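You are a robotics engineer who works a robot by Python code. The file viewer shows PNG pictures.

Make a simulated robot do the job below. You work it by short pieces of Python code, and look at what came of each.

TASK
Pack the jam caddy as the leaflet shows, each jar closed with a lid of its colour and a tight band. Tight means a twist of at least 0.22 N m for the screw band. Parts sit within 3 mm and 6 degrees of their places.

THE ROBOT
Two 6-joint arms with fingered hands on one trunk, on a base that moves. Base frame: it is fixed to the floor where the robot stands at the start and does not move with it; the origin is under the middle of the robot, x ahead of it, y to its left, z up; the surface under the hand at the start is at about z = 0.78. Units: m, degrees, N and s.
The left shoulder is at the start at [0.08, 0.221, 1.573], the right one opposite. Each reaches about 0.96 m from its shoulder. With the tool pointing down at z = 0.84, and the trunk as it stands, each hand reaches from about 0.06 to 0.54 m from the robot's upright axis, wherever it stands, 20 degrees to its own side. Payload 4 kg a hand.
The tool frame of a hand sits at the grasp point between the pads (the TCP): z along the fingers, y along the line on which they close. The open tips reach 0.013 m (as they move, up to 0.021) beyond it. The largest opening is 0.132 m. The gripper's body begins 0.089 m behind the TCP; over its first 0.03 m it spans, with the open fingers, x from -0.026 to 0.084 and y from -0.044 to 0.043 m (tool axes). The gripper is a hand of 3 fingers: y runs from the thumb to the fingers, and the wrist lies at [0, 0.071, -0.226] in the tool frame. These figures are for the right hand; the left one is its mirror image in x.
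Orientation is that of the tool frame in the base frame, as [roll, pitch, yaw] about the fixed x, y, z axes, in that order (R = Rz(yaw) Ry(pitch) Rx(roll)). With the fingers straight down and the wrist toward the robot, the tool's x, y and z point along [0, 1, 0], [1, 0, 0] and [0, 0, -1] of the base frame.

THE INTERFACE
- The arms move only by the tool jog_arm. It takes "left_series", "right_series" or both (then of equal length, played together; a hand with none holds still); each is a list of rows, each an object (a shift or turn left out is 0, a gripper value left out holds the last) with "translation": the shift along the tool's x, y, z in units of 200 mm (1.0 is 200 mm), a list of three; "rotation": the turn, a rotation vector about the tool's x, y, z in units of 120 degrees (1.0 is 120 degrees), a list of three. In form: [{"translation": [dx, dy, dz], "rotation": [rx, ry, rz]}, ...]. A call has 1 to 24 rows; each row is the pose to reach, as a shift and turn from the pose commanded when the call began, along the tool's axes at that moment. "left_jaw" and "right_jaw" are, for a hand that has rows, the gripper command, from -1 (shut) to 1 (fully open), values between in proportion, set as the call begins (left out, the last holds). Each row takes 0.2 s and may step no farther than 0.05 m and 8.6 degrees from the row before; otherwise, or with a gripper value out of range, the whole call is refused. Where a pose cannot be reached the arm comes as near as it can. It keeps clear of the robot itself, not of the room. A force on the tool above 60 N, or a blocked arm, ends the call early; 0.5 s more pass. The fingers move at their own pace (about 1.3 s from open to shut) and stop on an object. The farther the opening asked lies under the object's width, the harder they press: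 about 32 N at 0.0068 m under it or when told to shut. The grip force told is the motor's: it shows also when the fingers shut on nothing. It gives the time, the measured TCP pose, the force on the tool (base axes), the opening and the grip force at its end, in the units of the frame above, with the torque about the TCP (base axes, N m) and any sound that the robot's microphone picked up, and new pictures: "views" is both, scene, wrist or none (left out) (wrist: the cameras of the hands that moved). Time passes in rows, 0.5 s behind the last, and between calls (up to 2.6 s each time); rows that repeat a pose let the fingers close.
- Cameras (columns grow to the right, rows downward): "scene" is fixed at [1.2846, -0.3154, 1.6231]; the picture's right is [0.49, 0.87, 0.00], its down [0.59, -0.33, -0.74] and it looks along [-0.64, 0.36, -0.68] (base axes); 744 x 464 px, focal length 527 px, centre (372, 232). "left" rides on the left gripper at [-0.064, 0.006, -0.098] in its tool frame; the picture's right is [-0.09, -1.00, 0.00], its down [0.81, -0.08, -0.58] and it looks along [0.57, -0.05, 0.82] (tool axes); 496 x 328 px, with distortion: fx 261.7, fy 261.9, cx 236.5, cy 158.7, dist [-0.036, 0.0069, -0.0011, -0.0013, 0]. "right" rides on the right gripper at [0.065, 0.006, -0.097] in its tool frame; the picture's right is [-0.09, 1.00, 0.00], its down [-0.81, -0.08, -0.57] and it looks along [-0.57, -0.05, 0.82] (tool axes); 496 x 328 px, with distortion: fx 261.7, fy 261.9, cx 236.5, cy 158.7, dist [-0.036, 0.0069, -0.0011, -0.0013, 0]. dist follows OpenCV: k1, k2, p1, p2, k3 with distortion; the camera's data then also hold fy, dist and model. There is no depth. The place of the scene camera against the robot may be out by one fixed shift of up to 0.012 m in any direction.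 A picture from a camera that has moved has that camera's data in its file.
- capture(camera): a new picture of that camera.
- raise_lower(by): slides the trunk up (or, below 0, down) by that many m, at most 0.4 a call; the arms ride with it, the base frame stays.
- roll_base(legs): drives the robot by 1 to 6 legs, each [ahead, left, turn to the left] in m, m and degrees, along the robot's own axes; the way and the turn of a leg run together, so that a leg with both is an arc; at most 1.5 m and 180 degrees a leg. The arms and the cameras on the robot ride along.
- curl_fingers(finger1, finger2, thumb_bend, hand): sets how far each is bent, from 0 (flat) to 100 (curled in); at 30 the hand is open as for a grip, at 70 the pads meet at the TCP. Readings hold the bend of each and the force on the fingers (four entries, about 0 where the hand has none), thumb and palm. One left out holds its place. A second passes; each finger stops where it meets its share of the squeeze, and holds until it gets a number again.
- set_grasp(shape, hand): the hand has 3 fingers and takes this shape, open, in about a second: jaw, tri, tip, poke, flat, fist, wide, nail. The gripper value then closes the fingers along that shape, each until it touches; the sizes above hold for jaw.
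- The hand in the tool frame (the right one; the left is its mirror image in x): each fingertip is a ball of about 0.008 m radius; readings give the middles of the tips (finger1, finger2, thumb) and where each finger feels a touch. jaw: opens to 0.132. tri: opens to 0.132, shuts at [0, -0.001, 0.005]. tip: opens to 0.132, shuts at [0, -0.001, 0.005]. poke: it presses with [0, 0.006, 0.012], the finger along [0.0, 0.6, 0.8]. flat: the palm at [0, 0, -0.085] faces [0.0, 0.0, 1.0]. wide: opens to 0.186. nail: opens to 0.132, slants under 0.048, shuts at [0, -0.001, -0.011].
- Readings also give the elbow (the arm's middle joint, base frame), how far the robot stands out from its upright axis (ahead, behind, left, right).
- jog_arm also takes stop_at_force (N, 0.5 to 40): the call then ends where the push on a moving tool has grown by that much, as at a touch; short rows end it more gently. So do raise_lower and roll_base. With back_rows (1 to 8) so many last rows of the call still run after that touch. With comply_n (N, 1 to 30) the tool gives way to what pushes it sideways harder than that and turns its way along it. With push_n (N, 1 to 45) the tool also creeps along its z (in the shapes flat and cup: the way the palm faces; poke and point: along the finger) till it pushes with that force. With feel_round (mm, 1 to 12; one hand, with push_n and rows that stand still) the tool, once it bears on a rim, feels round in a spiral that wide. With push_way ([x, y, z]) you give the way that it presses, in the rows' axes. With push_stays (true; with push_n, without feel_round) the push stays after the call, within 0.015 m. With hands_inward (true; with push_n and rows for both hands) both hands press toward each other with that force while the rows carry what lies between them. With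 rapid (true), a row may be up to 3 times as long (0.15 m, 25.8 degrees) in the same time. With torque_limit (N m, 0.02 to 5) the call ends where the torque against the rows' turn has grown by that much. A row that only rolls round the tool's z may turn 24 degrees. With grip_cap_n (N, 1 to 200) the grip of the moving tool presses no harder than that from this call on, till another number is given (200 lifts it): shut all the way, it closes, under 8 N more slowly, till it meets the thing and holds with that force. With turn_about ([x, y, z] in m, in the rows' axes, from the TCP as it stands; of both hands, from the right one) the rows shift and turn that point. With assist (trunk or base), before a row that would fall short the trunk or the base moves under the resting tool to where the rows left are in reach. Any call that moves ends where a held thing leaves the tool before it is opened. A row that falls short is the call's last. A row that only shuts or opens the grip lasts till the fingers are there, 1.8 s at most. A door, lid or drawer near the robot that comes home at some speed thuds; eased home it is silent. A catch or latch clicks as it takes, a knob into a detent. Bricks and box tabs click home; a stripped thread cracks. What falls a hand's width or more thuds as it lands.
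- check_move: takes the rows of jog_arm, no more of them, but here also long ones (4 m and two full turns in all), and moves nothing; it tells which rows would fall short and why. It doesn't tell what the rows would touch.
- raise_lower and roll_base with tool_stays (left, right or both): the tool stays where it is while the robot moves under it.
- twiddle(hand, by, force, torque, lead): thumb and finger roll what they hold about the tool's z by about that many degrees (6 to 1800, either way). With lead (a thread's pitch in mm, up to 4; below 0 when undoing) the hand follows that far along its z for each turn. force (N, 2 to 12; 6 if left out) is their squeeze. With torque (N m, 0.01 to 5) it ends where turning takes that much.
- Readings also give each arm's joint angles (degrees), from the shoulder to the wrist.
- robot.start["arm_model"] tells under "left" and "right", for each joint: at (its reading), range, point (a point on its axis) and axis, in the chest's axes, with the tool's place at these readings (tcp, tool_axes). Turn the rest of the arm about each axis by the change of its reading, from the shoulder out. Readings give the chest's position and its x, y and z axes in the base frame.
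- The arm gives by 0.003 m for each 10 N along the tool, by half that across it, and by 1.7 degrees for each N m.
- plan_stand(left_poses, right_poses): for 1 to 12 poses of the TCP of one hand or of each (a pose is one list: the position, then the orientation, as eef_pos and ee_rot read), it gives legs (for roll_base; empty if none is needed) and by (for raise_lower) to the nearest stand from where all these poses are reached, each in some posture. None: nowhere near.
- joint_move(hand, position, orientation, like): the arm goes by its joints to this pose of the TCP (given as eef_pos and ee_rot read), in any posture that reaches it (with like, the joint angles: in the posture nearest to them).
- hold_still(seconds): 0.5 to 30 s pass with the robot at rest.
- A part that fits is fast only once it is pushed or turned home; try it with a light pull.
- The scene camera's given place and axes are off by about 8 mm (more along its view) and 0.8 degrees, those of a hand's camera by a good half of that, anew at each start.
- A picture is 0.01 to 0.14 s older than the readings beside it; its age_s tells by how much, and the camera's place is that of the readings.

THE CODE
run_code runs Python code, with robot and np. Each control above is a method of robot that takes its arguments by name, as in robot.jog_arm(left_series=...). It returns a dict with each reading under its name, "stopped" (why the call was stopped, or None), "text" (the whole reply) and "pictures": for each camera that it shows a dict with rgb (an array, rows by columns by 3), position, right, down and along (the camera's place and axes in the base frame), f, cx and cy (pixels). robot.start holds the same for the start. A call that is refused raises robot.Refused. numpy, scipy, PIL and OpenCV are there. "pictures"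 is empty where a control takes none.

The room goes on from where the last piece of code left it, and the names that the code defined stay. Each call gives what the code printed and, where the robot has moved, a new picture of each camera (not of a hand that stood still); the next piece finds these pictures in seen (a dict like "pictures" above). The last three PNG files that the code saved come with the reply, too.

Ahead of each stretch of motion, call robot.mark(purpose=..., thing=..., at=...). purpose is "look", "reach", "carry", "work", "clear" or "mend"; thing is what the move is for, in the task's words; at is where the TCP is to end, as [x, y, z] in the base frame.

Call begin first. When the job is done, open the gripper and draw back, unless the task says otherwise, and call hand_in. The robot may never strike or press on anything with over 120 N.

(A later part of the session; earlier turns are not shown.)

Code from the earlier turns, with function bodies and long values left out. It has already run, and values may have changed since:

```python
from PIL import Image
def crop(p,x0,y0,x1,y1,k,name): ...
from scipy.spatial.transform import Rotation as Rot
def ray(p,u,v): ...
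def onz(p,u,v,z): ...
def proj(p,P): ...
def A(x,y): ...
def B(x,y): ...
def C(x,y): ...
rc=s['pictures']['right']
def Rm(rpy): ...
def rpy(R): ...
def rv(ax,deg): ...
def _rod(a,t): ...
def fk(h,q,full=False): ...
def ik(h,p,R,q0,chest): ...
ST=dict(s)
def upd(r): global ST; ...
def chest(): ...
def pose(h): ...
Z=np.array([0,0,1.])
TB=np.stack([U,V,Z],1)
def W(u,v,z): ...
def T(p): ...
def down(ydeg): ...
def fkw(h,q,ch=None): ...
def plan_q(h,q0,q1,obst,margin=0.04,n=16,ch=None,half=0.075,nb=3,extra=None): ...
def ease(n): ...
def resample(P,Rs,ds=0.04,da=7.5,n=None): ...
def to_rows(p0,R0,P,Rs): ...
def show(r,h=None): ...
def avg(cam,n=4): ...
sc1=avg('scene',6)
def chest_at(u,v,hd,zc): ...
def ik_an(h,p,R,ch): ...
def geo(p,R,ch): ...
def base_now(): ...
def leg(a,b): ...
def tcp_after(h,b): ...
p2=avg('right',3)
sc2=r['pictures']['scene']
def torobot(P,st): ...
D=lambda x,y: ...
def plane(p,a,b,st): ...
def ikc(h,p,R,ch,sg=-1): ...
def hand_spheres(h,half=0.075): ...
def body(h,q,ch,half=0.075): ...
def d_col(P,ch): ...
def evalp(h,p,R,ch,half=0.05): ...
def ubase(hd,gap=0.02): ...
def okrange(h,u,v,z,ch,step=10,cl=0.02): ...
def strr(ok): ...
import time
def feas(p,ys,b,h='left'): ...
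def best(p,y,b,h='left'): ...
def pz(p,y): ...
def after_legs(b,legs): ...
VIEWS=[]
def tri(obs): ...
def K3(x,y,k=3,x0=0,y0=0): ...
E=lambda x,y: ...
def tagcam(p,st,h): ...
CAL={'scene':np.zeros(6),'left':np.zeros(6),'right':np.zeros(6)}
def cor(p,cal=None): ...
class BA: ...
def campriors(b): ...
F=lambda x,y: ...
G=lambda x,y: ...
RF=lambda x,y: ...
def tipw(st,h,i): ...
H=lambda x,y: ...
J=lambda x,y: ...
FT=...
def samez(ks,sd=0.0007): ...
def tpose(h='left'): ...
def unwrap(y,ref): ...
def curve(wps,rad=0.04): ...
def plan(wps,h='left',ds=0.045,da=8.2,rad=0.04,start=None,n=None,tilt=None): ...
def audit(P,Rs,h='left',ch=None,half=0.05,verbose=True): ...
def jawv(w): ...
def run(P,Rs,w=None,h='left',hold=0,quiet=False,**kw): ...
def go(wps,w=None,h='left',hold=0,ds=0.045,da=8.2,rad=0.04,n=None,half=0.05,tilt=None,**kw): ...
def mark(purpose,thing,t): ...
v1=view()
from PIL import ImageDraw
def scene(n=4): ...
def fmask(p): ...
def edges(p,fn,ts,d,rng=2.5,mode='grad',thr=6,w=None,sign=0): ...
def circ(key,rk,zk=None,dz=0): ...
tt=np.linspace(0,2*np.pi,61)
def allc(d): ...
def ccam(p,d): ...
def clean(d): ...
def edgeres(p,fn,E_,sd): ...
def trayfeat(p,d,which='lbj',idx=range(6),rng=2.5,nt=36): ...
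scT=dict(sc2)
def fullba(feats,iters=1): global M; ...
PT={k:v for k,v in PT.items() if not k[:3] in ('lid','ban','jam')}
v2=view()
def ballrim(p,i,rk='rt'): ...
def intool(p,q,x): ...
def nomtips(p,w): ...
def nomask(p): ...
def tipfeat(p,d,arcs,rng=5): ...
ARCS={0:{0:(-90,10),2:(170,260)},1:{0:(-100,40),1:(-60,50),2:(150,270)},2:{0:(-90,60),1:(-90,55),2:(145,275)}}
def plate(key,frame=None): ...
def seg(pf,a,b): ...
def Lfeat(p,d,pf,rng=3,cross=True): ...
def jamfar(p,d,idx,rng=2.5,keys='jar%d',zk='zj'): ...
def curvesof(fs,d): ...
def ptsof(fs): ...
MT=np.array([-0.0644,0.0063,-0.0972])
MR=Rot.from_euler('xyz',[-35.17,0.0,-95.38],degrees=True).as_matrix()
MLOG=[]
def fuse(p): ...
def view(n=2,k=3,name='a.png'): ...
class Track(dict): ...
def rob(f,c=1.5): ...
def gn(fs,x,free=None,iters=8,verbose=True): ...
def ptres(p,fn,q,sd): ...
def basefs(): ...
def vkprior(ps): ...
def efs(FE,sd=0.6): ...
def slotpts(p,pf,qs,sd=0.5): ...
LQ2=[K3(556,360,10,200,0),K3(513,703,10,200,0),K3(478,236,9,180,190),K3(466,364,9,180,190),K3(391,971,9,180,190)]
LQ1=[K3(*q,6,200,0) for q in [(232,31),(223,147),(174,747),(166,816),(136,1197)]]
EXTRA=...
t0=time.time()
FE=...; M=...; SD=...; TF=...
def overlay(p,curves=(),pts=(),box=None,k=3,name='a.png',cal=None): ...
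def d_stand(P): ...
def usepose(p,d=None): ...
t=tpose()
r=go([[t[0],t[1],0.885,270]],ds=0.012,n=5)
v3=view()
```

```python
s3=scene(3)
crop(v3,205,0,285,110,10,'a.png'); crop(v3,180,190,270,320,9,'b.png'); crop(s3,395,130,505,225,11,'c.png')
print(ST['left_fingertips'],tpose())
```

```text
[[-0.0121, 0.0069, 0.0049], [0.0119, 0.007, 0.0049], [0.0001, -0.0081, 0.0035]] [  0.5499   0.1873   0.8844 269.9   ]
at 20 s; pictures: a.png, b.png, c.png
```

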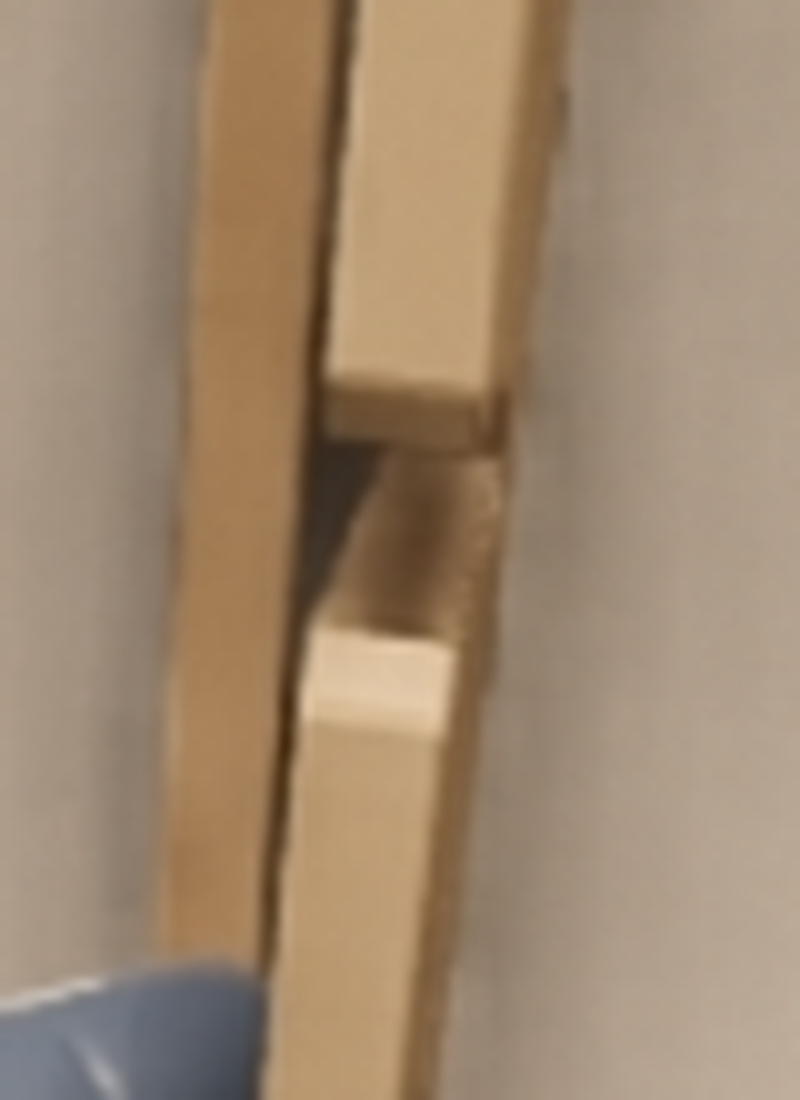

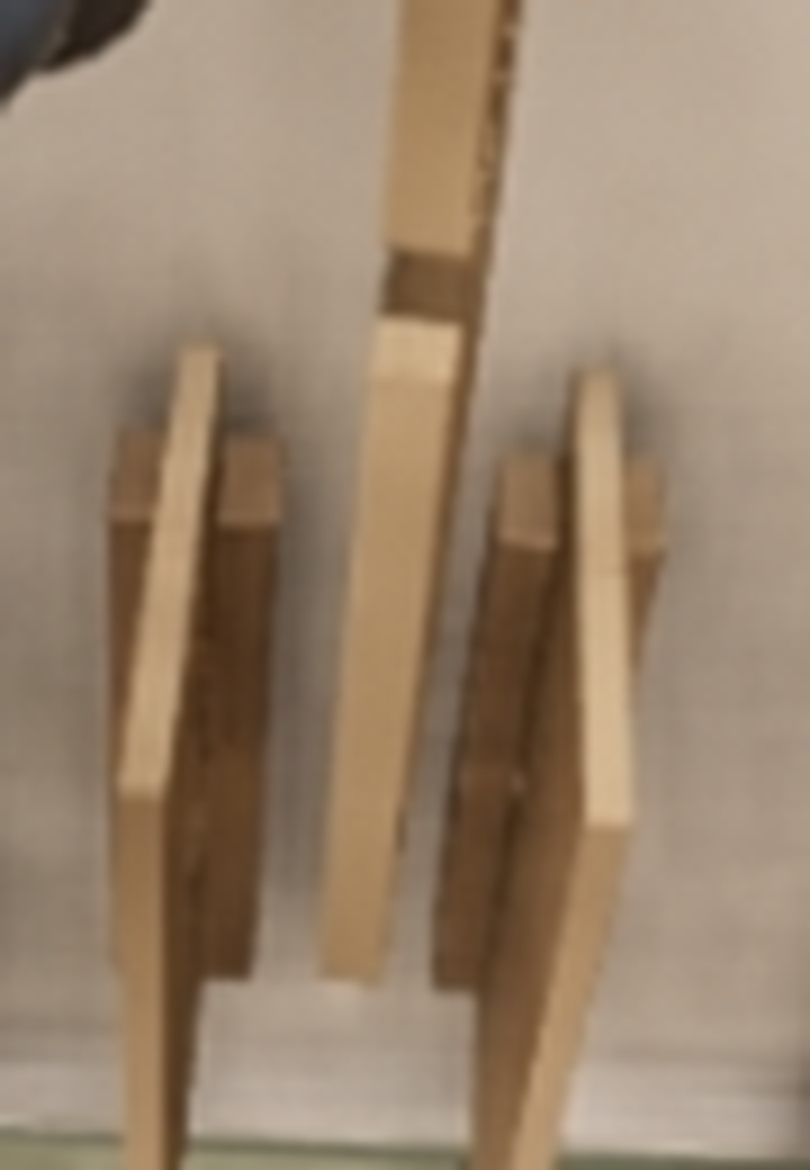

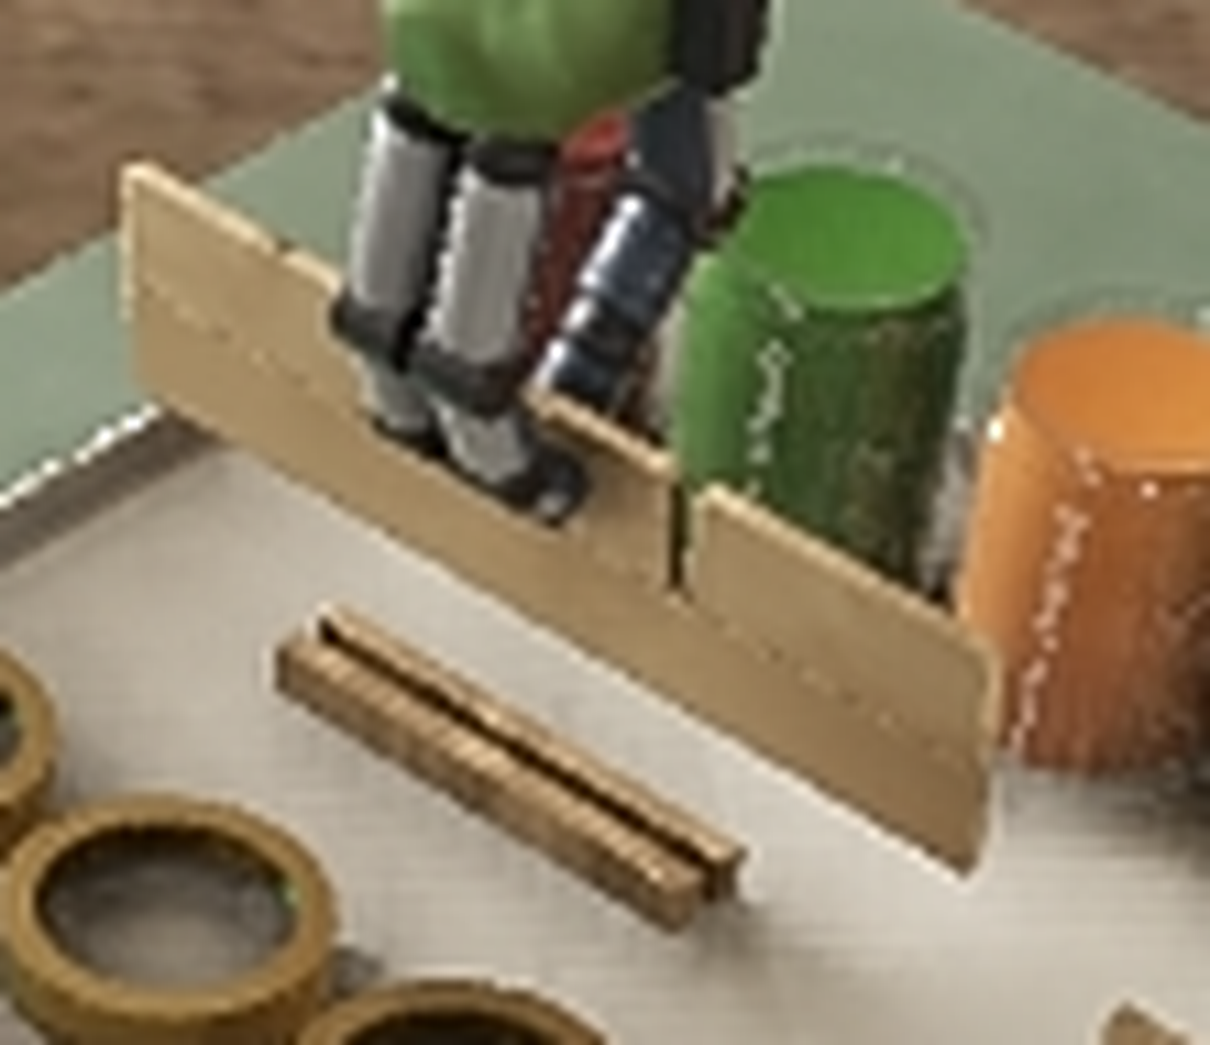

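```python
FL=np.array([1,-1,-1.])
def toolframe(p):
    def f(d,X):
        e=d[p['vk']]; return p['tp']+e[:3]+(np.atleast_2d(X)*FL)@(Rot.from_rotvec(e[3:]).as_matrix()@p['tR']).T
    return f
M['Lh']=np.array([0.001,-0.001,0.010,0.08,0,0]); M['H']=np.array([0.06])
def heldfit(p,key,qs,extra=(),bottom=1):
    global M
    pf=plate(key,toolframe(p))
    for it in range(3):
        fs=Lfeat(p,M,pf,3,False) if it else []
        if it and bottom:
            fn=seg(pf,lambda d:[0.055,bottom*d['th'][0],-0.06],lambda d:[0.115,bottom*d['th'][0],-0.06]); fs.append((fn,edges(p,fn,np.linspace(0,1,12),M,2.5,'grad',4,w=[0,0,1],sign=1*bottom)))
        M,sd=gn(slotpts(p,pf,qs)+efs([(p,fs)])+list(extra)+[lambda d:(d[key][2:3]-0.010)/0.002,lambda d:(d[key][3:4]-0.08)/0.1],M,free=[key],verbose=it==2)
    print(key,M[key][:3]*1000,np.degrees(M[key][3:]),sd[key]); return fs
LQ3=[K3(410,385,10,205,0),K3(372,728,10,205,0),K3(428,250,9,180,190),K3(414,382,9,180,190),K3(350,981,9,180,190)]
pf=plate('Lh',toolframe(v3)); S3=lambda x,y:np.array(K3(x,y,11,395,130))
ex=[ptres(s3,lambda d,L=L:pf(d,L),S3(*q),0.8) for L,q in [([-0.1186,0,0],(135,168)),([-0.1186,-0.0024,-0.06],(138,400)),([0.1186,0,0],(995,660)),([0.1186,0,-0.06],(968,878))]]
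fs=heldfit(v3,'Lh',LQ3,ex)
def boxlines(pf,d,hl=0.1186):
    o=[]
    for sg in (1,-1): o.append(pf(d,np.concatenate([np.linspace(a,b,15) for a,b in zip([[-hl,sg*.0024,0],[hl,sg*.0024,0],[hl,sg*.0024,-.06],[-hl,sg*.0024,-.06]],[[hl,sg*.0024,0],[hl,sg*.0024,-.06],[-hl,sg*.0024,-.06],[-hl,sg*.0024,0]])])))
    return o
overlay(v3,boxlines(pf,M),ptsof(fs),box=(180,0,290,320),k=5,name='a.png'); overlay(s3,boxlines(pf,M),box=(395,130,505,225),k=11,name='b.png')
scC=dict(s3); scC['rgb']=np.clip(np.mean([q['rgb'] for q in (s3,sc1,sc2)],0)+.5,0,255).astype(np.uint8); scC.pop('sm',None)
crop(scC,275,260,460,430,8,'c.png')
```

```text
rms 0.54 n 58 it 1
Lh [ 1.1248 -1.384  10.1262] [ 5.9693 -0.1507  0.1263] [0.0002 0.0001 0.0004 0.0027 0.0044 0.0009]
at 20 s; pictures: a.png, b.png, c.png
```

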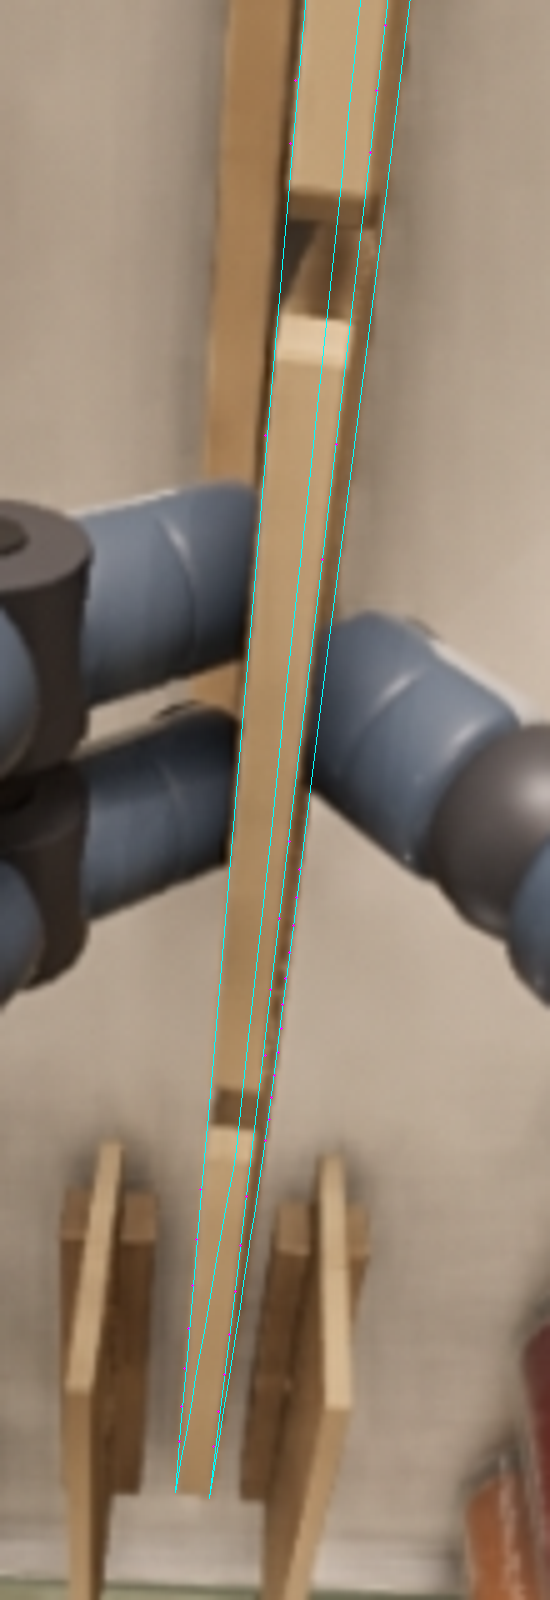

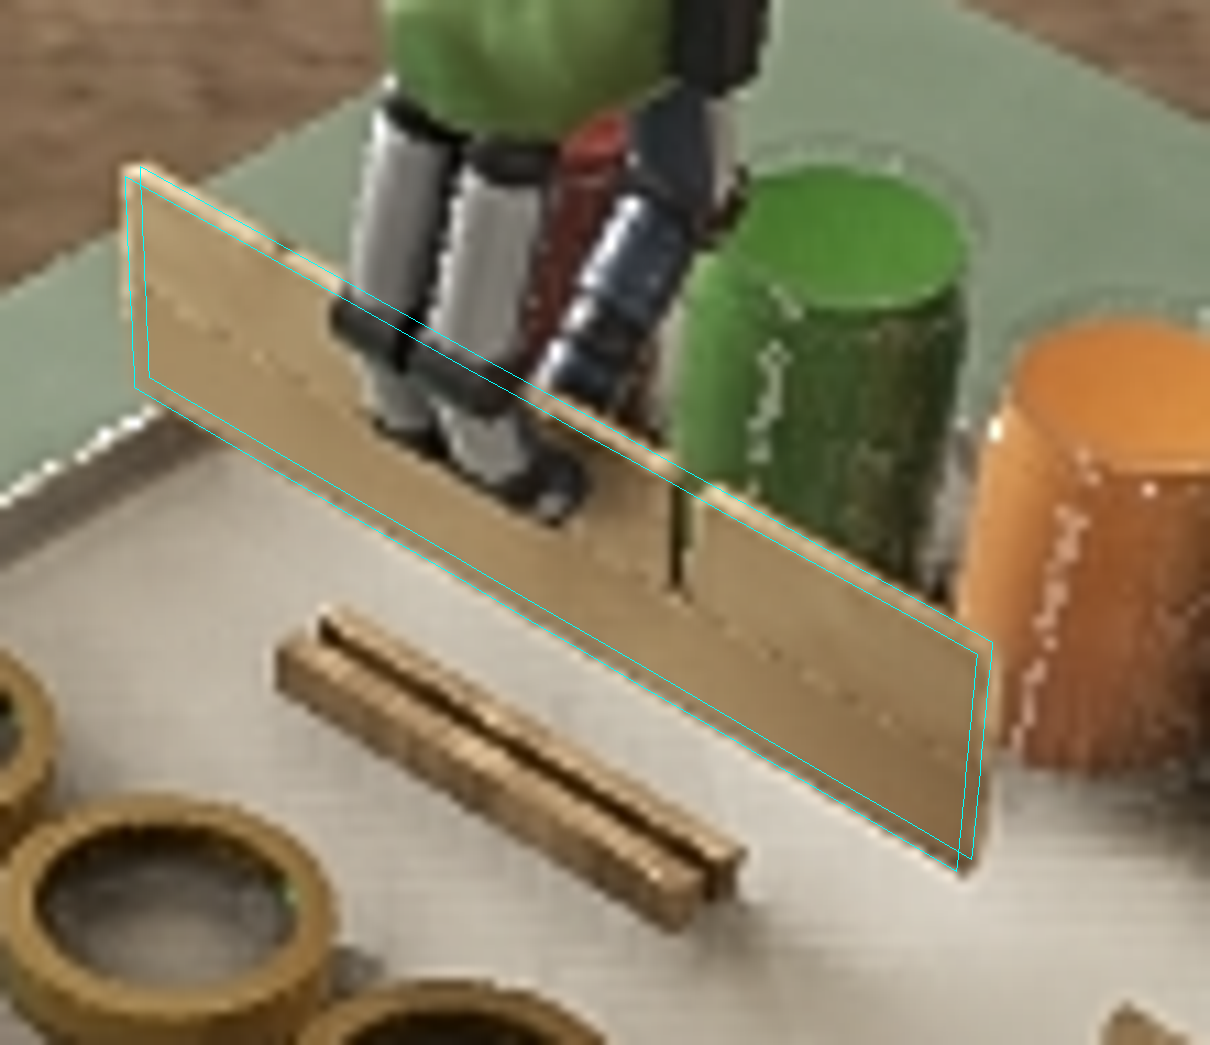

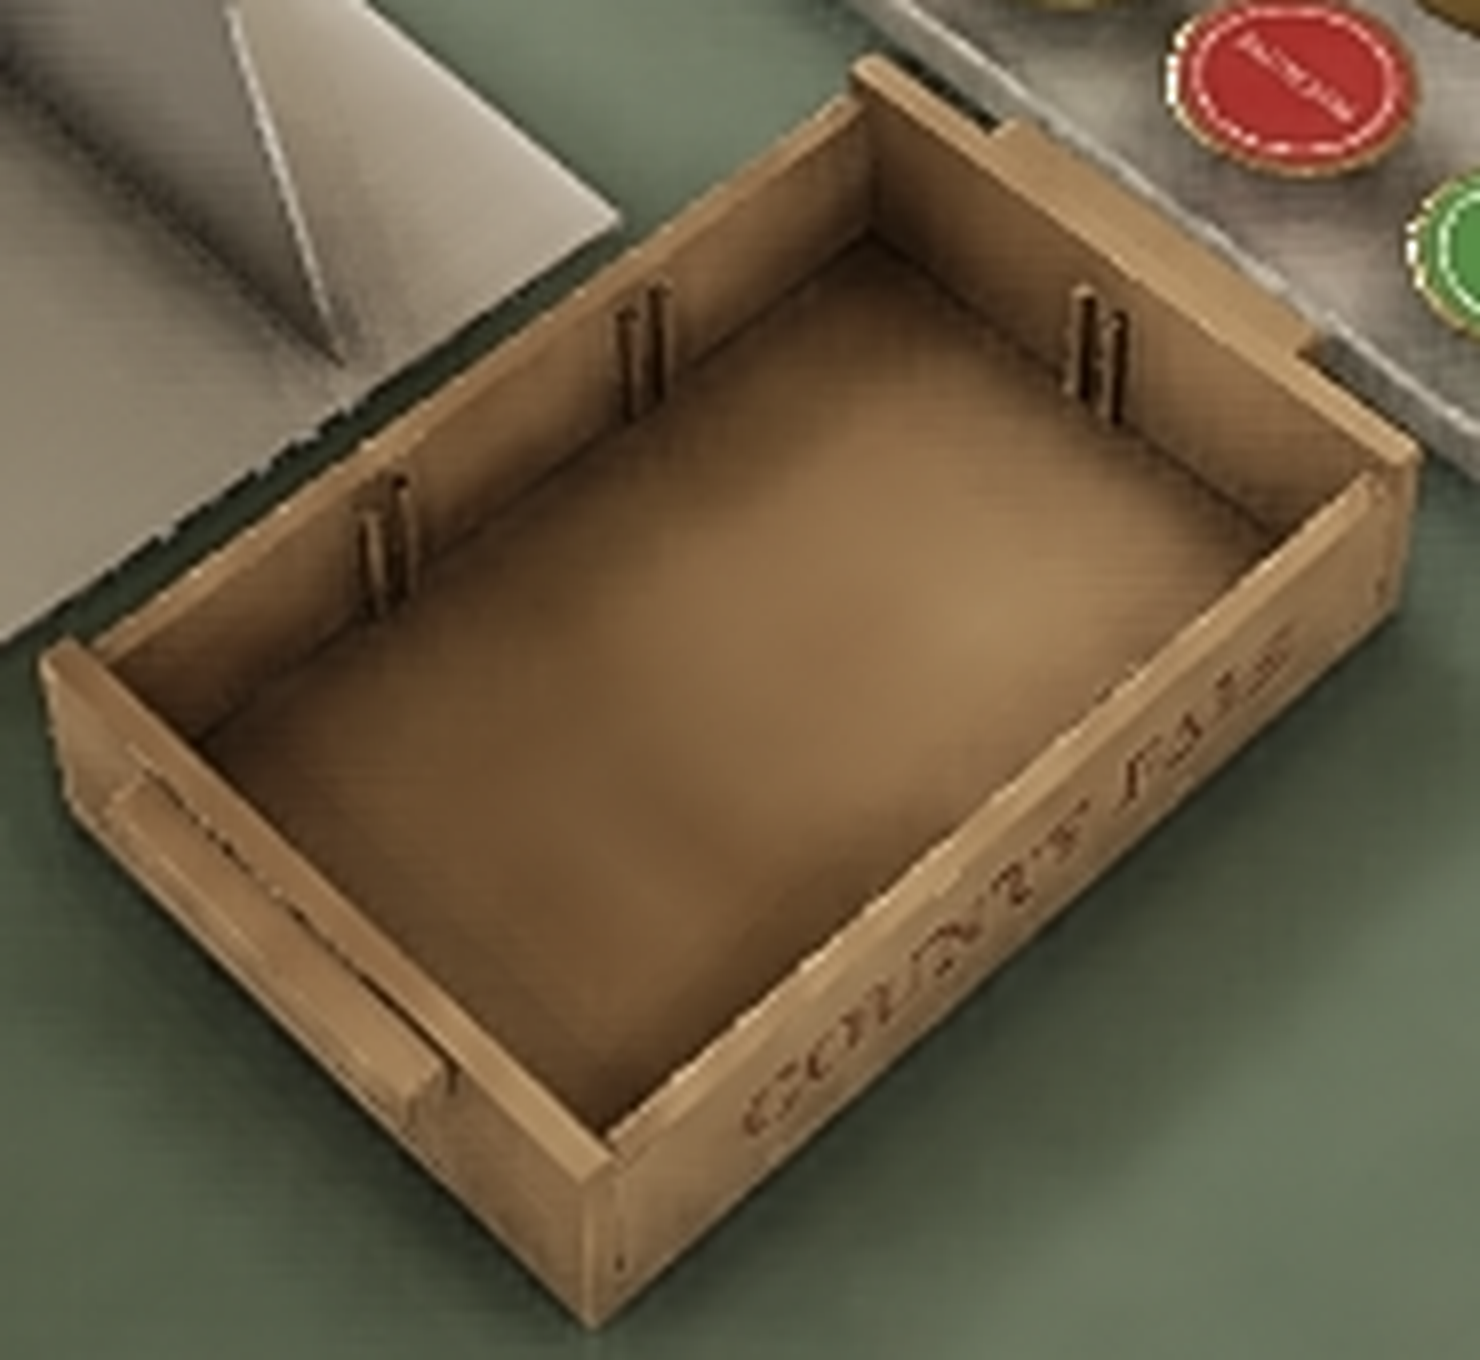

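```python
for k,v in dict(cad=[0.7434,-0.228,0.026],cA=[0.0805],cB=[0.122],ws=[0.008],we=[0.008],ze=[0.836],zs=[0.830],zf=[0.789],zt=[0.782],zg=[0.822]).items(): M[k]=np.array(v)
def cadp(d,L,key='cad'):
    c=d[key]; L=np.atleast_2d(np.array(L,float)); co,si=np.cos(c[2]),np.sin(c[2])
    return np.stack([c[0]+co*L[:,0]-si*L[:,1],c[1]+si*L[:,0]+co*L[:,1],L[:,2]],1)@TB.T
def cl(sa,oa,sb,ob,z): return lambda d:[sa*(d['cA'][0]+oa*d['ws'][0]),sb*(d['cB'][0]+ob*d['we'][0]),d[z][0]]
C8=lambda x,y:np.array(K3(x,y,8,275,260))
CP=[(scC,cl(-1,1,1,1,'ze'),C8(870,55)),(scC,cl(-1,1,1,0,'ze'),C8(851,70)),(scC,cl(1,1,1,1,'ze'),C8(1420,450)),(scC,cl(1,1,1,0,'ze'),C8(1402,468)),
(scC,cl(-1,1,-1,0,'ze'),C8(72,640)),(scC,cl(-1,1,-1,1,'ze'),C8(42,657)),(scC,cl(1,1,-1,0,'ze'),C8(612,1158)),(scC,cl(1,1,-1,1,'ze'),C8(587,1178)),
(scC,cl(-1,1,-1,1,'zt'),C8(68,805)),(scC,cl(1,1,-1,1,'zt'),C8(592,1330)),(scC,cl(1,1,1,1,'zt'),C8(1398,612)),(scC,cl(-1,0,1,0,'zf'),C8(873,232)),
(scC,cl(-1,0,1,0,'zs'),C8(865,108)),(scC,cl(1,0,1,0,'zs'),C8(1366,476)),
(rc,cl(-1,1,1,1,'ze'),np.array(K3(991,97))),(rc,cl(-1,1,1,0,'ze'),np.array(K3(995,122))),(rc,cl(-1,1,1,1,'zt'),np.array(K3(942,74))),(rc,cl(-1,1,-1,1,'ze'),np.array(K3(1071,642))),(rc,cl(1,1,-1,1,'ze'),np.array(K3(1466,543))),
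(p2,cl(-1,1,1,1,'zt'),np.array(RF(523,386))),(p2,cl(-1,1,1,1,'ze'),np.array(RF(517,329))),(p2,cl(1,1,1,1,'ze'),np.array(RF(440,304)))]
for k in ('cad_nl','cad_nr','cad_fr'): PT.pop(k,None); M.pop(k,None)
def basefs():
    fs=[]
    for c,(a,t) in {'scene':(0.014,0.014),'left':(0.003,0.008),'right':(0.003,0.008)}.items(): fs.append(lambda d,c=c,a=a,t=t:d[c]/np.r_[[a]*3,[t]*3])
    for k,o in PT.items():
        for p,q in o: fs.append(ptres(p,lambda d,k=k:d[k],q,0.6 if p['cam']=='left' else 0.9))
    for p,q,X in FT: fs.append(ptres(p,lambda d,X=X:X,q,1.5))
    for ks,sd in [(['S1tn','S1tf','S2tn','S2tf','Ltf'],0.0005),(['st_bl','st_br','st_rl','st_rr'],0.002),(['st_tl','st_tr'],0.001)]:
        fs.append(lambda d,ks=ks,sd=sd:np.array([d[k][2]-d[ks[0]][2] for k in ks[1:]])/sd)
    return fs
def cadpts(CP,key='cad'): return [ptres(p,lambda d,l=l:cadp(d,l(d),key),q,0.7) for p,l,q in CP]
CK=['cad','cA','cB','ws','we','ze','zs','zf','zt']
M,sd=gn(cadpts(CP),M,free=CK)
for k in CK: print(k,M[k],sd[k])
def cadlines(d,key='cad'):
    o=[]
    def ln(a,b): o.append(cadp(d,np.linspace(a(d),b(d),20),key))
    for sg in (1,-1):
        for k in (0,1):
            ln(cl(-1,1,sg,k,'ze'),cl(1,1,sg,k,'ze')); ln(cl(sg,k,-1,0,'zs'),cl(sg,k,1,0,'zs'))
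        ln(cl(-1,0,sg,0,'zf'),cl(1,0,sg,0,'zf')); ln(cl(sg,0,-1,0,'zf'),cl(sg,0,1,0,'zf'))
        o.append(cadp(d,[[0,sg*d['cB'][0],d['zf'][0]],[0,sg*d['cB'][0],d['zg'][0]]],key))
        for s2 in (1,-1): o.append(cadp(d,[[sg*d['cA'][0],s2*0.04135,d['zf'][0]],[sg*d['cA'][0],s2*0.04135,d['zg'][0]]],key))
    return o
overlay(scC,cadlines(M),box=(275,260,460,430),k=8,name='c.png')
def toolfor(key,top,yaw,d=None):
    "tool pose that sets the held plate upright with the middle of its top edge at top (table frame); yaw: direction of its length"
    c=(d or M)[key]; Rp=rv(Z,yaw); Rl=Rot.from_rotvec(c[3:]).as_matrix(); Rt=Rp@Rl.T
    return W(*(np.array(top)-Rt@c[:3])),TB@Rt@np.diag(FL)
def aswp(p,R,ref):
    y=T(R[:,1]); yaw=unwrap(np.degrees(np.arctan2(y[1],y[0])),ref); return list(np.r_[T(p),yaw]),Rot.from_matrix(down(yaw).T@R).as_rotvec()
wp,tl=aswp(*toolfor('Lh',[M['cad'][0],M['cad'][1],0.915],-90+np.degrees(M['cad'][2])),180); print(wp,np.degrees(tl))
usepose(v3)
P,Rs=plan([[0.57,0.15,0.925,268],[0.70,-0.05,0.93,215],[0.74,-0.17,0.925,188],wp],tilt=tl,rad=0.08); audit(P,Rs,half=0.03)
for p,R in zip(P,Rs): print(T(p),T(p+R@[0.12,0,0.05]),T(p+R@[-0.12,0,0.05]))
```

```text
rms 0.74 n 44 it 3
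cad [ 0.743  -0.2283  0.0277] [0.0003 0.0003 0.0021]
cA [0.0808] [0.001]
cB [0.1219] [0.0005]
ws [0.0079] [0.001]
we [0.0071] [0.0006]
ze [0.8379] [0.0005]
zs [0.8298] [0.0016]
zf [0.7837] [0.0024]
zt [0.7796] [0.0011]
[np.float64(0.743316911401341), np.float64(-0.22717469804842005), np.float64(0.904787635883571), np.float64(181.46601566875836)] [-5.9695 -0.1446  0.0075]
audit n=15 stretch 0.647 jointmargin 20 bend>=51 stand 0.072 column 0.118 jump 6 ok
[0.5538 0.1805 0.8915] [0.6738 0.1794 0.8414] [0.4338 0.1812 0.8416]
[0.5652 0.1596 0.9116] [0.6851 0.1544 0.8615] [0.4452 0.1632 0.8617]
[0.5859 0.126  0.9228] [0.7042 0.1063 0.8727] [0.4671 0.1435 0.873 ]
[0.6055 0.0954 0.9261] [0.7201 0.06   0.876 ] [0.49   0.1282 0.8763]
[0.6243 0.0665 0.9271] [0.7331 0.016  0.877 ] [0.5141 0.1141 0.8773]
[0.643  0.0378 0.9278] [ 0.7439 -0.027   0.8777] [0.5399 0.0993 0.878 ]
[0.6615 0.009  0.9285] [ 0.7529 -0.0688  0.8784] [0.5673 0.0834 0.8787]
[ 0.6792 -0.0205  0.9289] [ 0.7593 -0.1097  0.8788] [0.5956 0.0657 0.8792]
[ 0.6954 -0.0509  0.9289] [ 0.7628 -0.1501  0.8788] [0.6238 0.0455 0.8792]
[ 0.7098 -0.0827  0.9284] [ 0.7633 -0.19    0.8783] [0.6514 0.0223 0.8787]
[ 0.7208 -0.1125  0.9274] [ 0.7603 -0.2257  0.8773] [ 0.6745 -0.0016  0.8777]
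[ 0.7317 -0.148   0.9248] [ 0.7556 -0.2656  0.8747] [ 0.7003 -0.032   0.8752]
[ 0.7405 -0.1877  0.9181] [ 0.7492 -0.3073  0.868 ] [ 0.7233 -0.0687  0.8686]
[ 0.7427 -0.2173  0.9083] [ 0.7432 -0.3373  0.8582] [ 0.7324 -0.0976  0.8588]
[ 0.7433 -0.2272  0.9048] [ 0.7412 -0.3471  0.8548] [ 0.7351 -0.1072  0.8554]
at 20 s; pictures: c.png
```

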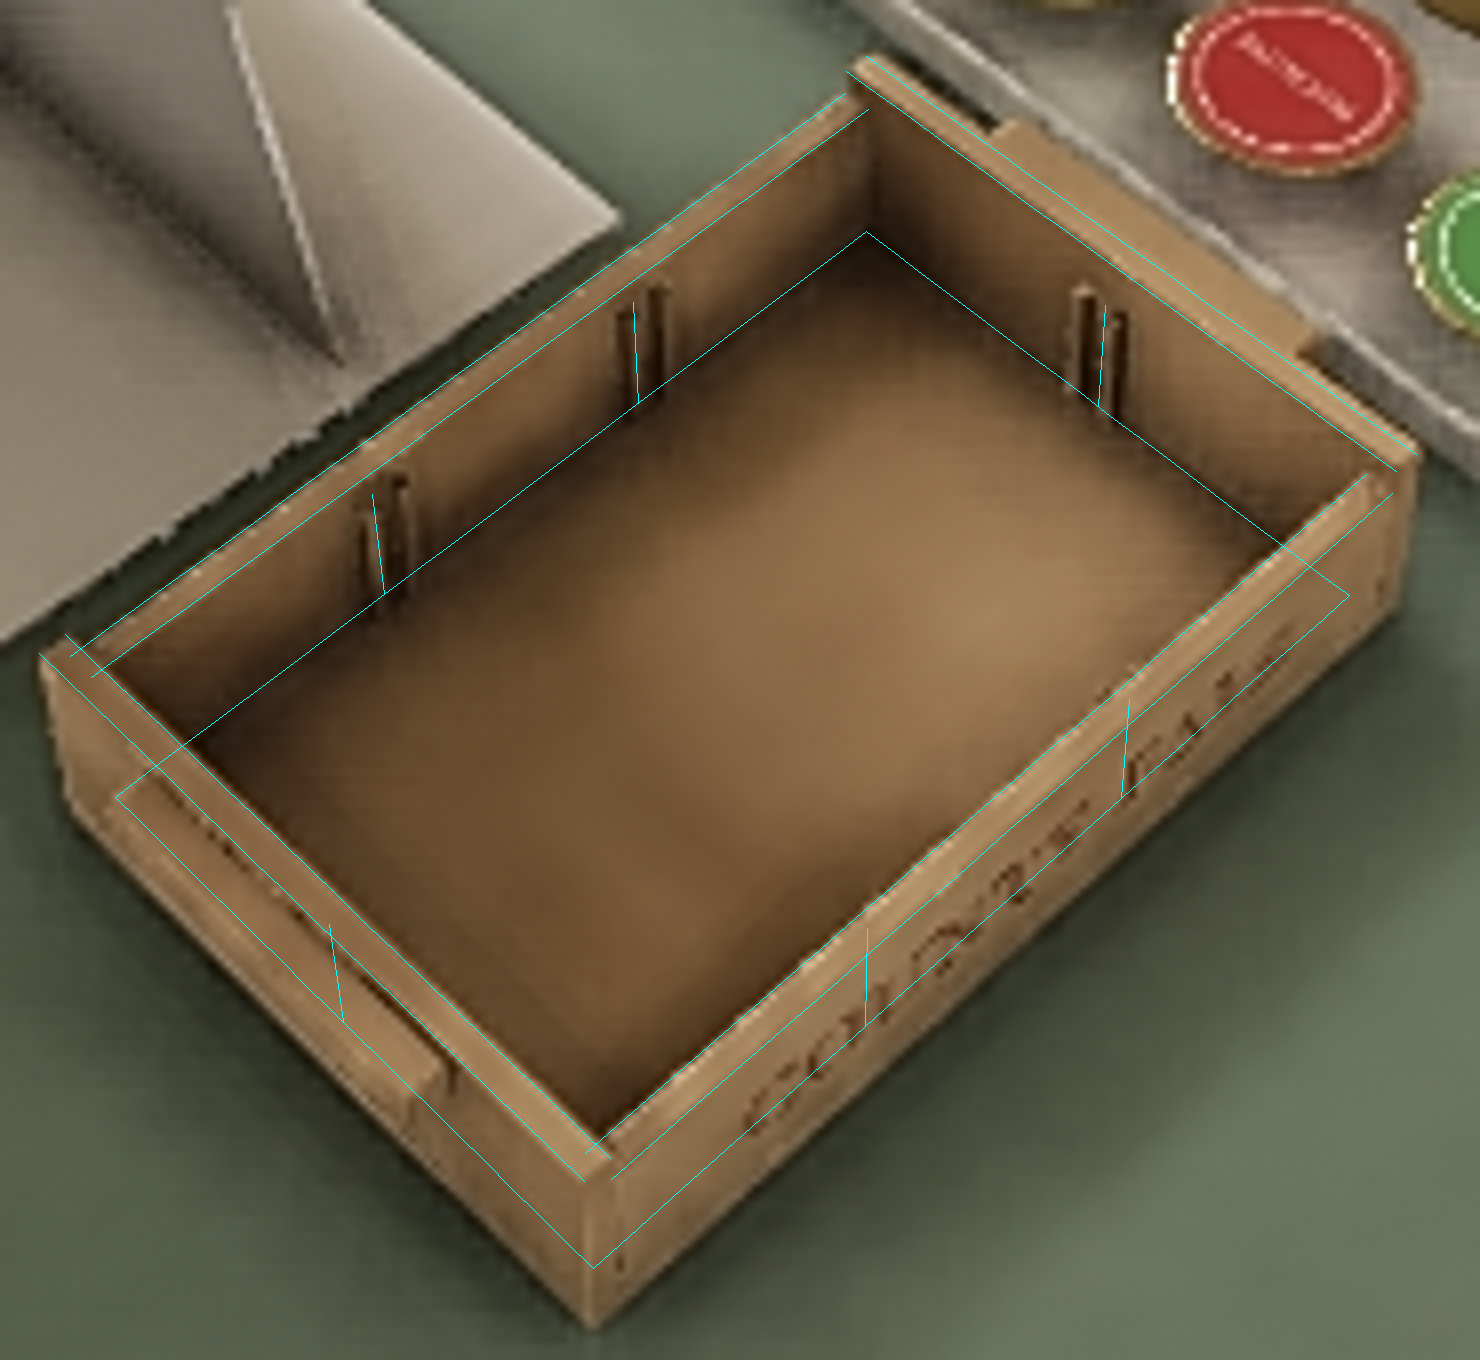

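```python
r=go([[0.57,0.15,0.925,268],[0.68,-0.02,0.935,220],[0.72,-0.09,0.93,199]],tilt=tl,rad=0.08,half=0.03)
v4=view(name=None); v4['hk']='Lh'
overlay(v4,cadlines(M)+boxlines(plate('Lh',toolframe(v4)),M),name='a.png')
```

```text
audit n=12 stretch 0.595 jointmargin 21 bend>=58 stand 0.089 column 0.118 jump 5 ok
left T [ 0.7211 -0.0888  0.9317] z [-0.093 -0.025 -0.995] yaw -160.6 F [-0.3, -0.6, 0.0] M [0.01, 0.0, 0.03] w 0.0017 g 32.6 q [44.8, 7.1, 0.0, 82.1, -16.6, -58.4, -150.5]
t 23.3 stopped: None []
   err mm [1.1 1.2 1.7] chest z 1.5718
view 4
at 23 s; pictures: scene, left, a.png
```

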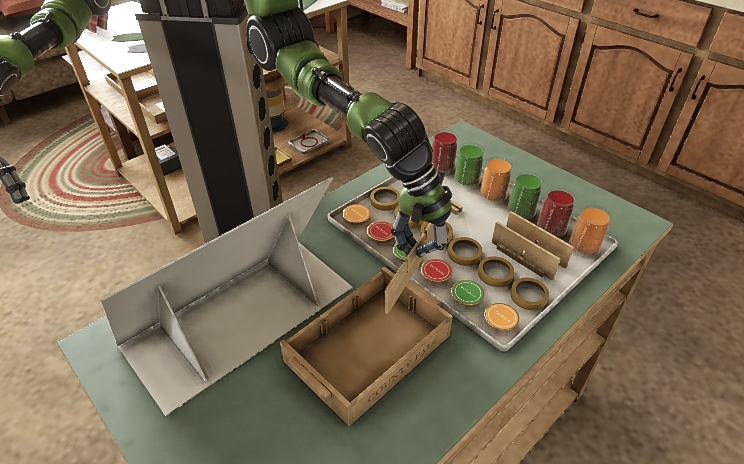

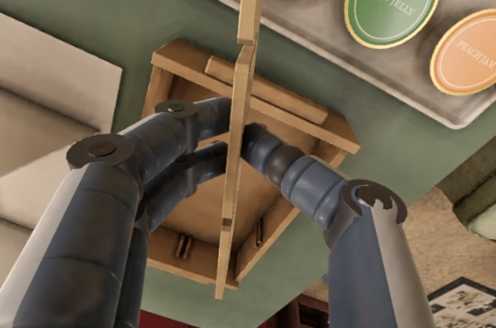

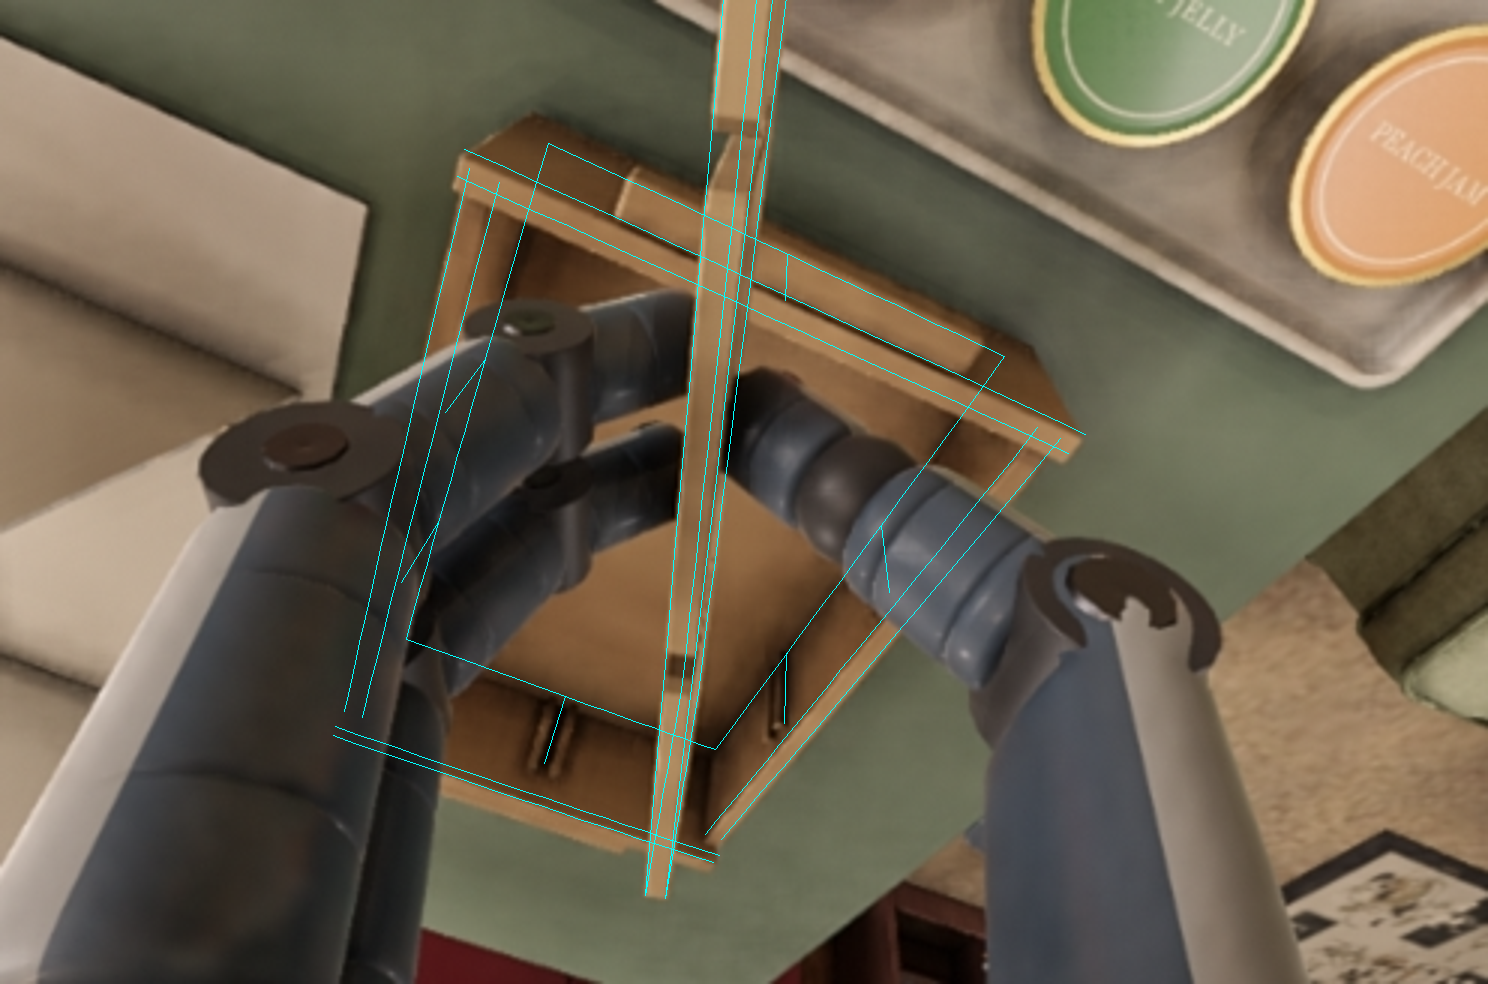

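```python
def hits(o,X,Rb,cb,hb):
    "does the way from o to each X pass through the box (axes Rb, middle cb, half sizes hb)?"
    ol=(o-cb)@Rb; dl=(X-cb)@Rb-ol; dl=np.where(np.abs(dl)<1e-12,1e-12,dl); t1=(-hb-ol)/dl; t2=(hb-ol)/dl
    tn=np.minimum(t1,t2).max(1); tf=np.maximum(t1,t2).min(1); return (tn<tf)&(tn<1)&(tf>0)
def cadboxes(d,key='cad',div=''):
    Rb=TB@rv(Z,np.degrees(d[key][2])); A_,B_,ws,we,ze,zs,zt=[d[k][0] for k in ('cA','cB','ws','we','ze','zs','zt')]; o=[]; e=0.0004
    for sg in (1,-1):
        o.append((Rb,cadp(d,[0,sg*(B_+we/2),(ze+zt)/2],key)[0],np.array([A_+ws,we/2,(ze-zt)/2])-e)); o.append((Rb,cadp(d,[sg*(A_+ws/2),0,(zs+zt)/2],key)[0],np.array([ws/2,B_,(zs-zt)/2])-e))
        o.append((Rb,cadp(d,[0,sg*(B_+we+0.006),ze-0.014],key)[0],np.array([0.05,0.008,0.006])))
    if 'L' in div: o.append((Rb,cadp(d,[0,0,0.816],key)[0],np.array([0.003,B_,0.031])))
    for c,sg in (('1',1),('2',-1)):
        if c in div: o.append((Rb,cadp(d,[0,sg*0.0413,0.816],key)[0],np.array([A_,0.003,0.031])))
    return o
def platebox(pf,d,hl=0.121,pad=0.002):
    o=pf(d,[[0,0,-0.03],[1,0,-0.03],[0,1,-0.03],[0,0,0.97]]); return ((o[1:]-o[0]).T,o[0],np.array([hl,0.0024,0.03])+pad)
def handmask(p,w=None):
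    "where fingers and palm stand in the hand camera's picture, from the opening"
    w=max(0,p['w'] if w is None else w); ws_=[0,0.03,0.10,0.132]; c=ccam(p,dict(M)); m=Image.new('L',(496,328),0); dr=ImageDraw.Draw(m)
    dip=(np.interp(w,ws_,[0.027,0.0386,0.0614,0.0685]),np.interp(w,ws_,[-0.0145,-0.0174,-0.022,-0.0211])); pip=(np.interp(w,ws_,[0.041,0.0482,0.0575,0.0568]),-0.049)
    ch=[[(x,w/2+0.008,0.005,0.009),(x,*dip,0.0135),(x,*pip,0.0165),(x,0.035,-0.09,0.015)] for x in (-0.012,0.012)]
    ch.append([(0,-w/2-0.009,0.004,0.0105),(0,-np.interp(w,ws_,[0.0205,0.0317,0.0591,0.0704]),-0.0145,0.0125),(0,-np.interp(w,ws_,[0.038,0.0468,0.0581,0.0565]),-0.048,0.018),(0,-0.032,-0.09,0.016)])
    for k in ch:
        for a,b in zip(k[:-1],k[1:]):
            for S in np.linspace(a,b,12):
                X=p['tp']+p['tR']@S[:3]; v=X-c['position']; L=np.linalg.norm(v); v/=L; e1=np.cross(v,c['down']); e1/=np.linalg.norm(e1); e2=np.cross(v,e1)
                dr.polygon([tuple(q) for q in proj(c,X+S[3]*(np.cos(tt[::3])[:,None]*e1+np.sin(tt[::3])[:,None]*e2))],fill=1)
    p['mask']=np.array(m)>0; return p['mask']
def cadfeat(p,d,boxes=(),key='cad',rng=2.5,div='',floor=True,thr=4):
    out=[]; o=ccam(p,dict(d))['position']; bx=cadboxes(d,key,div)+list(boxes); Ls=[]
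    for sg in (1,-1):
        for k in (0,1): Ls+=[(cl(-1,1,sg,k,'ze'),cl(1,1,sg,k,'ze'),24),(cl(sg,k,-1,0,'zs'),cl(sg,k,1,0,'zs'),30)]
        if floor: Ls+=[(cl(-1,1,sg,1,'zt'),cl(1,1,sg,1,'zt'),16),(cl(sg,1,-1,1,'zt'),cl(sg,1,1,1,'zt'),20)]
    for a,b,n in Ls:
        fn=seg(lambda d,L:cadp(d,L,key),a,b); ts=np.linspace(0.03,0.97,n); X=fn(d,ts); ok=np.ones(n,bool)
        if a(d)[2]<0.785:
            ctr=cadp(d,[0,0,0.78],key)[0]; ok&=~hits(o,X,bx[0][0],ctr,np.array([d['cA'][0]+d['ws'][0]-0.001,d['cB'][0]+d['we'][0]-0.001,0.045]))
        for B_ in bx: ok&=~hits(o,X,*B_)
        if ok.sum()>2:
            e=edges(p,fn,ts[ok],d,rng,'grad',thr)
            if len(e[0])>2: out.append((fn,e))
    return out
for p,w in zip(VIEWS,[0.132,0.1,0.03,0.0,0.0]): p['w']=w
handmask(v3); handmask(v4)
CP+=[(v4,cl(-1,1,1,1,'ze'),np.array(K3(461,155))),(v4,cl(-1,1,1,0,'ze'),np.array(K3(453,187))),(v4,cl(1,1,1,1,'ze'),np.array(K3(1084,439))),(v4,cl(1,1,1,0,'ze'),np.array(K3(1065,462))),(v4,cl(-1,1,1,1,'zt'),np.array(K3(535,113))),(v4,cl(1,1,-1,1,'ze'),np.array(K3(713,870))),(v4,cl(1,0,-1,0,'zf'),np.array(K3(711,753)))]
PT['st_rl'].append((v4,K3(367,207)))
M['cad']=M['cad']; M,sd=gn(cadpts(CP),M,free=CK)
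HELD={id(v3):'Lh',id(v4):'Lh'}
for it in range(2):
    FE=FE[:4]
    for p in (v3,v4): FE.append((p,trayfeat(p,M,'lb',rng=4-it,nt=50)+jamfar(p,M,range(6))))
    CF=[(scC,cadfeat(scC,M,rng=1.5)),(v4,cadfeat(v4,M,[platebox(plate('Lh',toolframe(v4)),M)],rng=3-it))]
    M,SD=gn(basefs()+EXTRA+vkprior(VIEWS)+efs(FE)+efs(TF,2.5)+efs(CF,0.8)+cadpts(CP),M)
for k in ['scene','left','zl','zb','zj','L','vk3','vk4']+CK: print(k,M[k],SD.get(k))
overlay(v4,cadlines(M)+curvesof(FE[5][1],M),ptsof(CF[1][1]+FE[5][1]),name='a.png'); overlay(scC,cadlines(M),ptsof(CF[0][1]),box=(275,260,460,430),k=8,name='c.png')
Image.fromarray((v3['rgb']*(1-0.5*v3['mask'][...,None])).astype(np.uint8)).save('b.png')
```

```text
rms 0.95 n 58 it 5
rms 0.52 n 1982 it 5
rms 0.48 n 1980 it 2
scene [ 0.0025  0.0161  0.0089  0.0017 -0.0058  0.002 ] [0.0018 0.0016 0.0015 0.0014 0.0015 0.0012]
left [ 0.0013  0.0026 -0.0003 -0.0083 -0.0056 -0.0026] [0.0004 0.0003 0.0005 0.0009 0.0014 0.0011]
zl [0.8028] [0.0006]
zb [0.8026] [0.0006]
zj [0.8755] [0.0007]
L [ 0.5513  0.1874  0.8485 -0.      0.0005 -0.0015] [0.0004 0.0004 0.0007 0.001  0.0019 0.0016]
vk3 [ 0.0002  0.0005 -0.0003  0.0008  0.0009  0.0003] [0.0002 0.0002 0.0002 0.0009 0.0007 0.0007]
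vk4 [-0.      0.0004 -0.      0.0005 -0.0002  0.0003] [0.0003 0.0003 0.0003 0.0009 0.0009 0.0009]
cad [ 0.7427 -0.2293  0.0274] [0.0004 0.0005 0.0015]
cA [0.0804] [0.0002]
cB [0.1216] [0.0002]
ws [0.0077] [0.0002]
we [0.0085] [0.0002]
ze [0.8408] [0.0006]
zs [0.8331] [0.0007]
zf [0.7853] [0.0013]
zt [0.7812] [0.0009]
at 23 s; pictures: a.png, c.png, b.png
```

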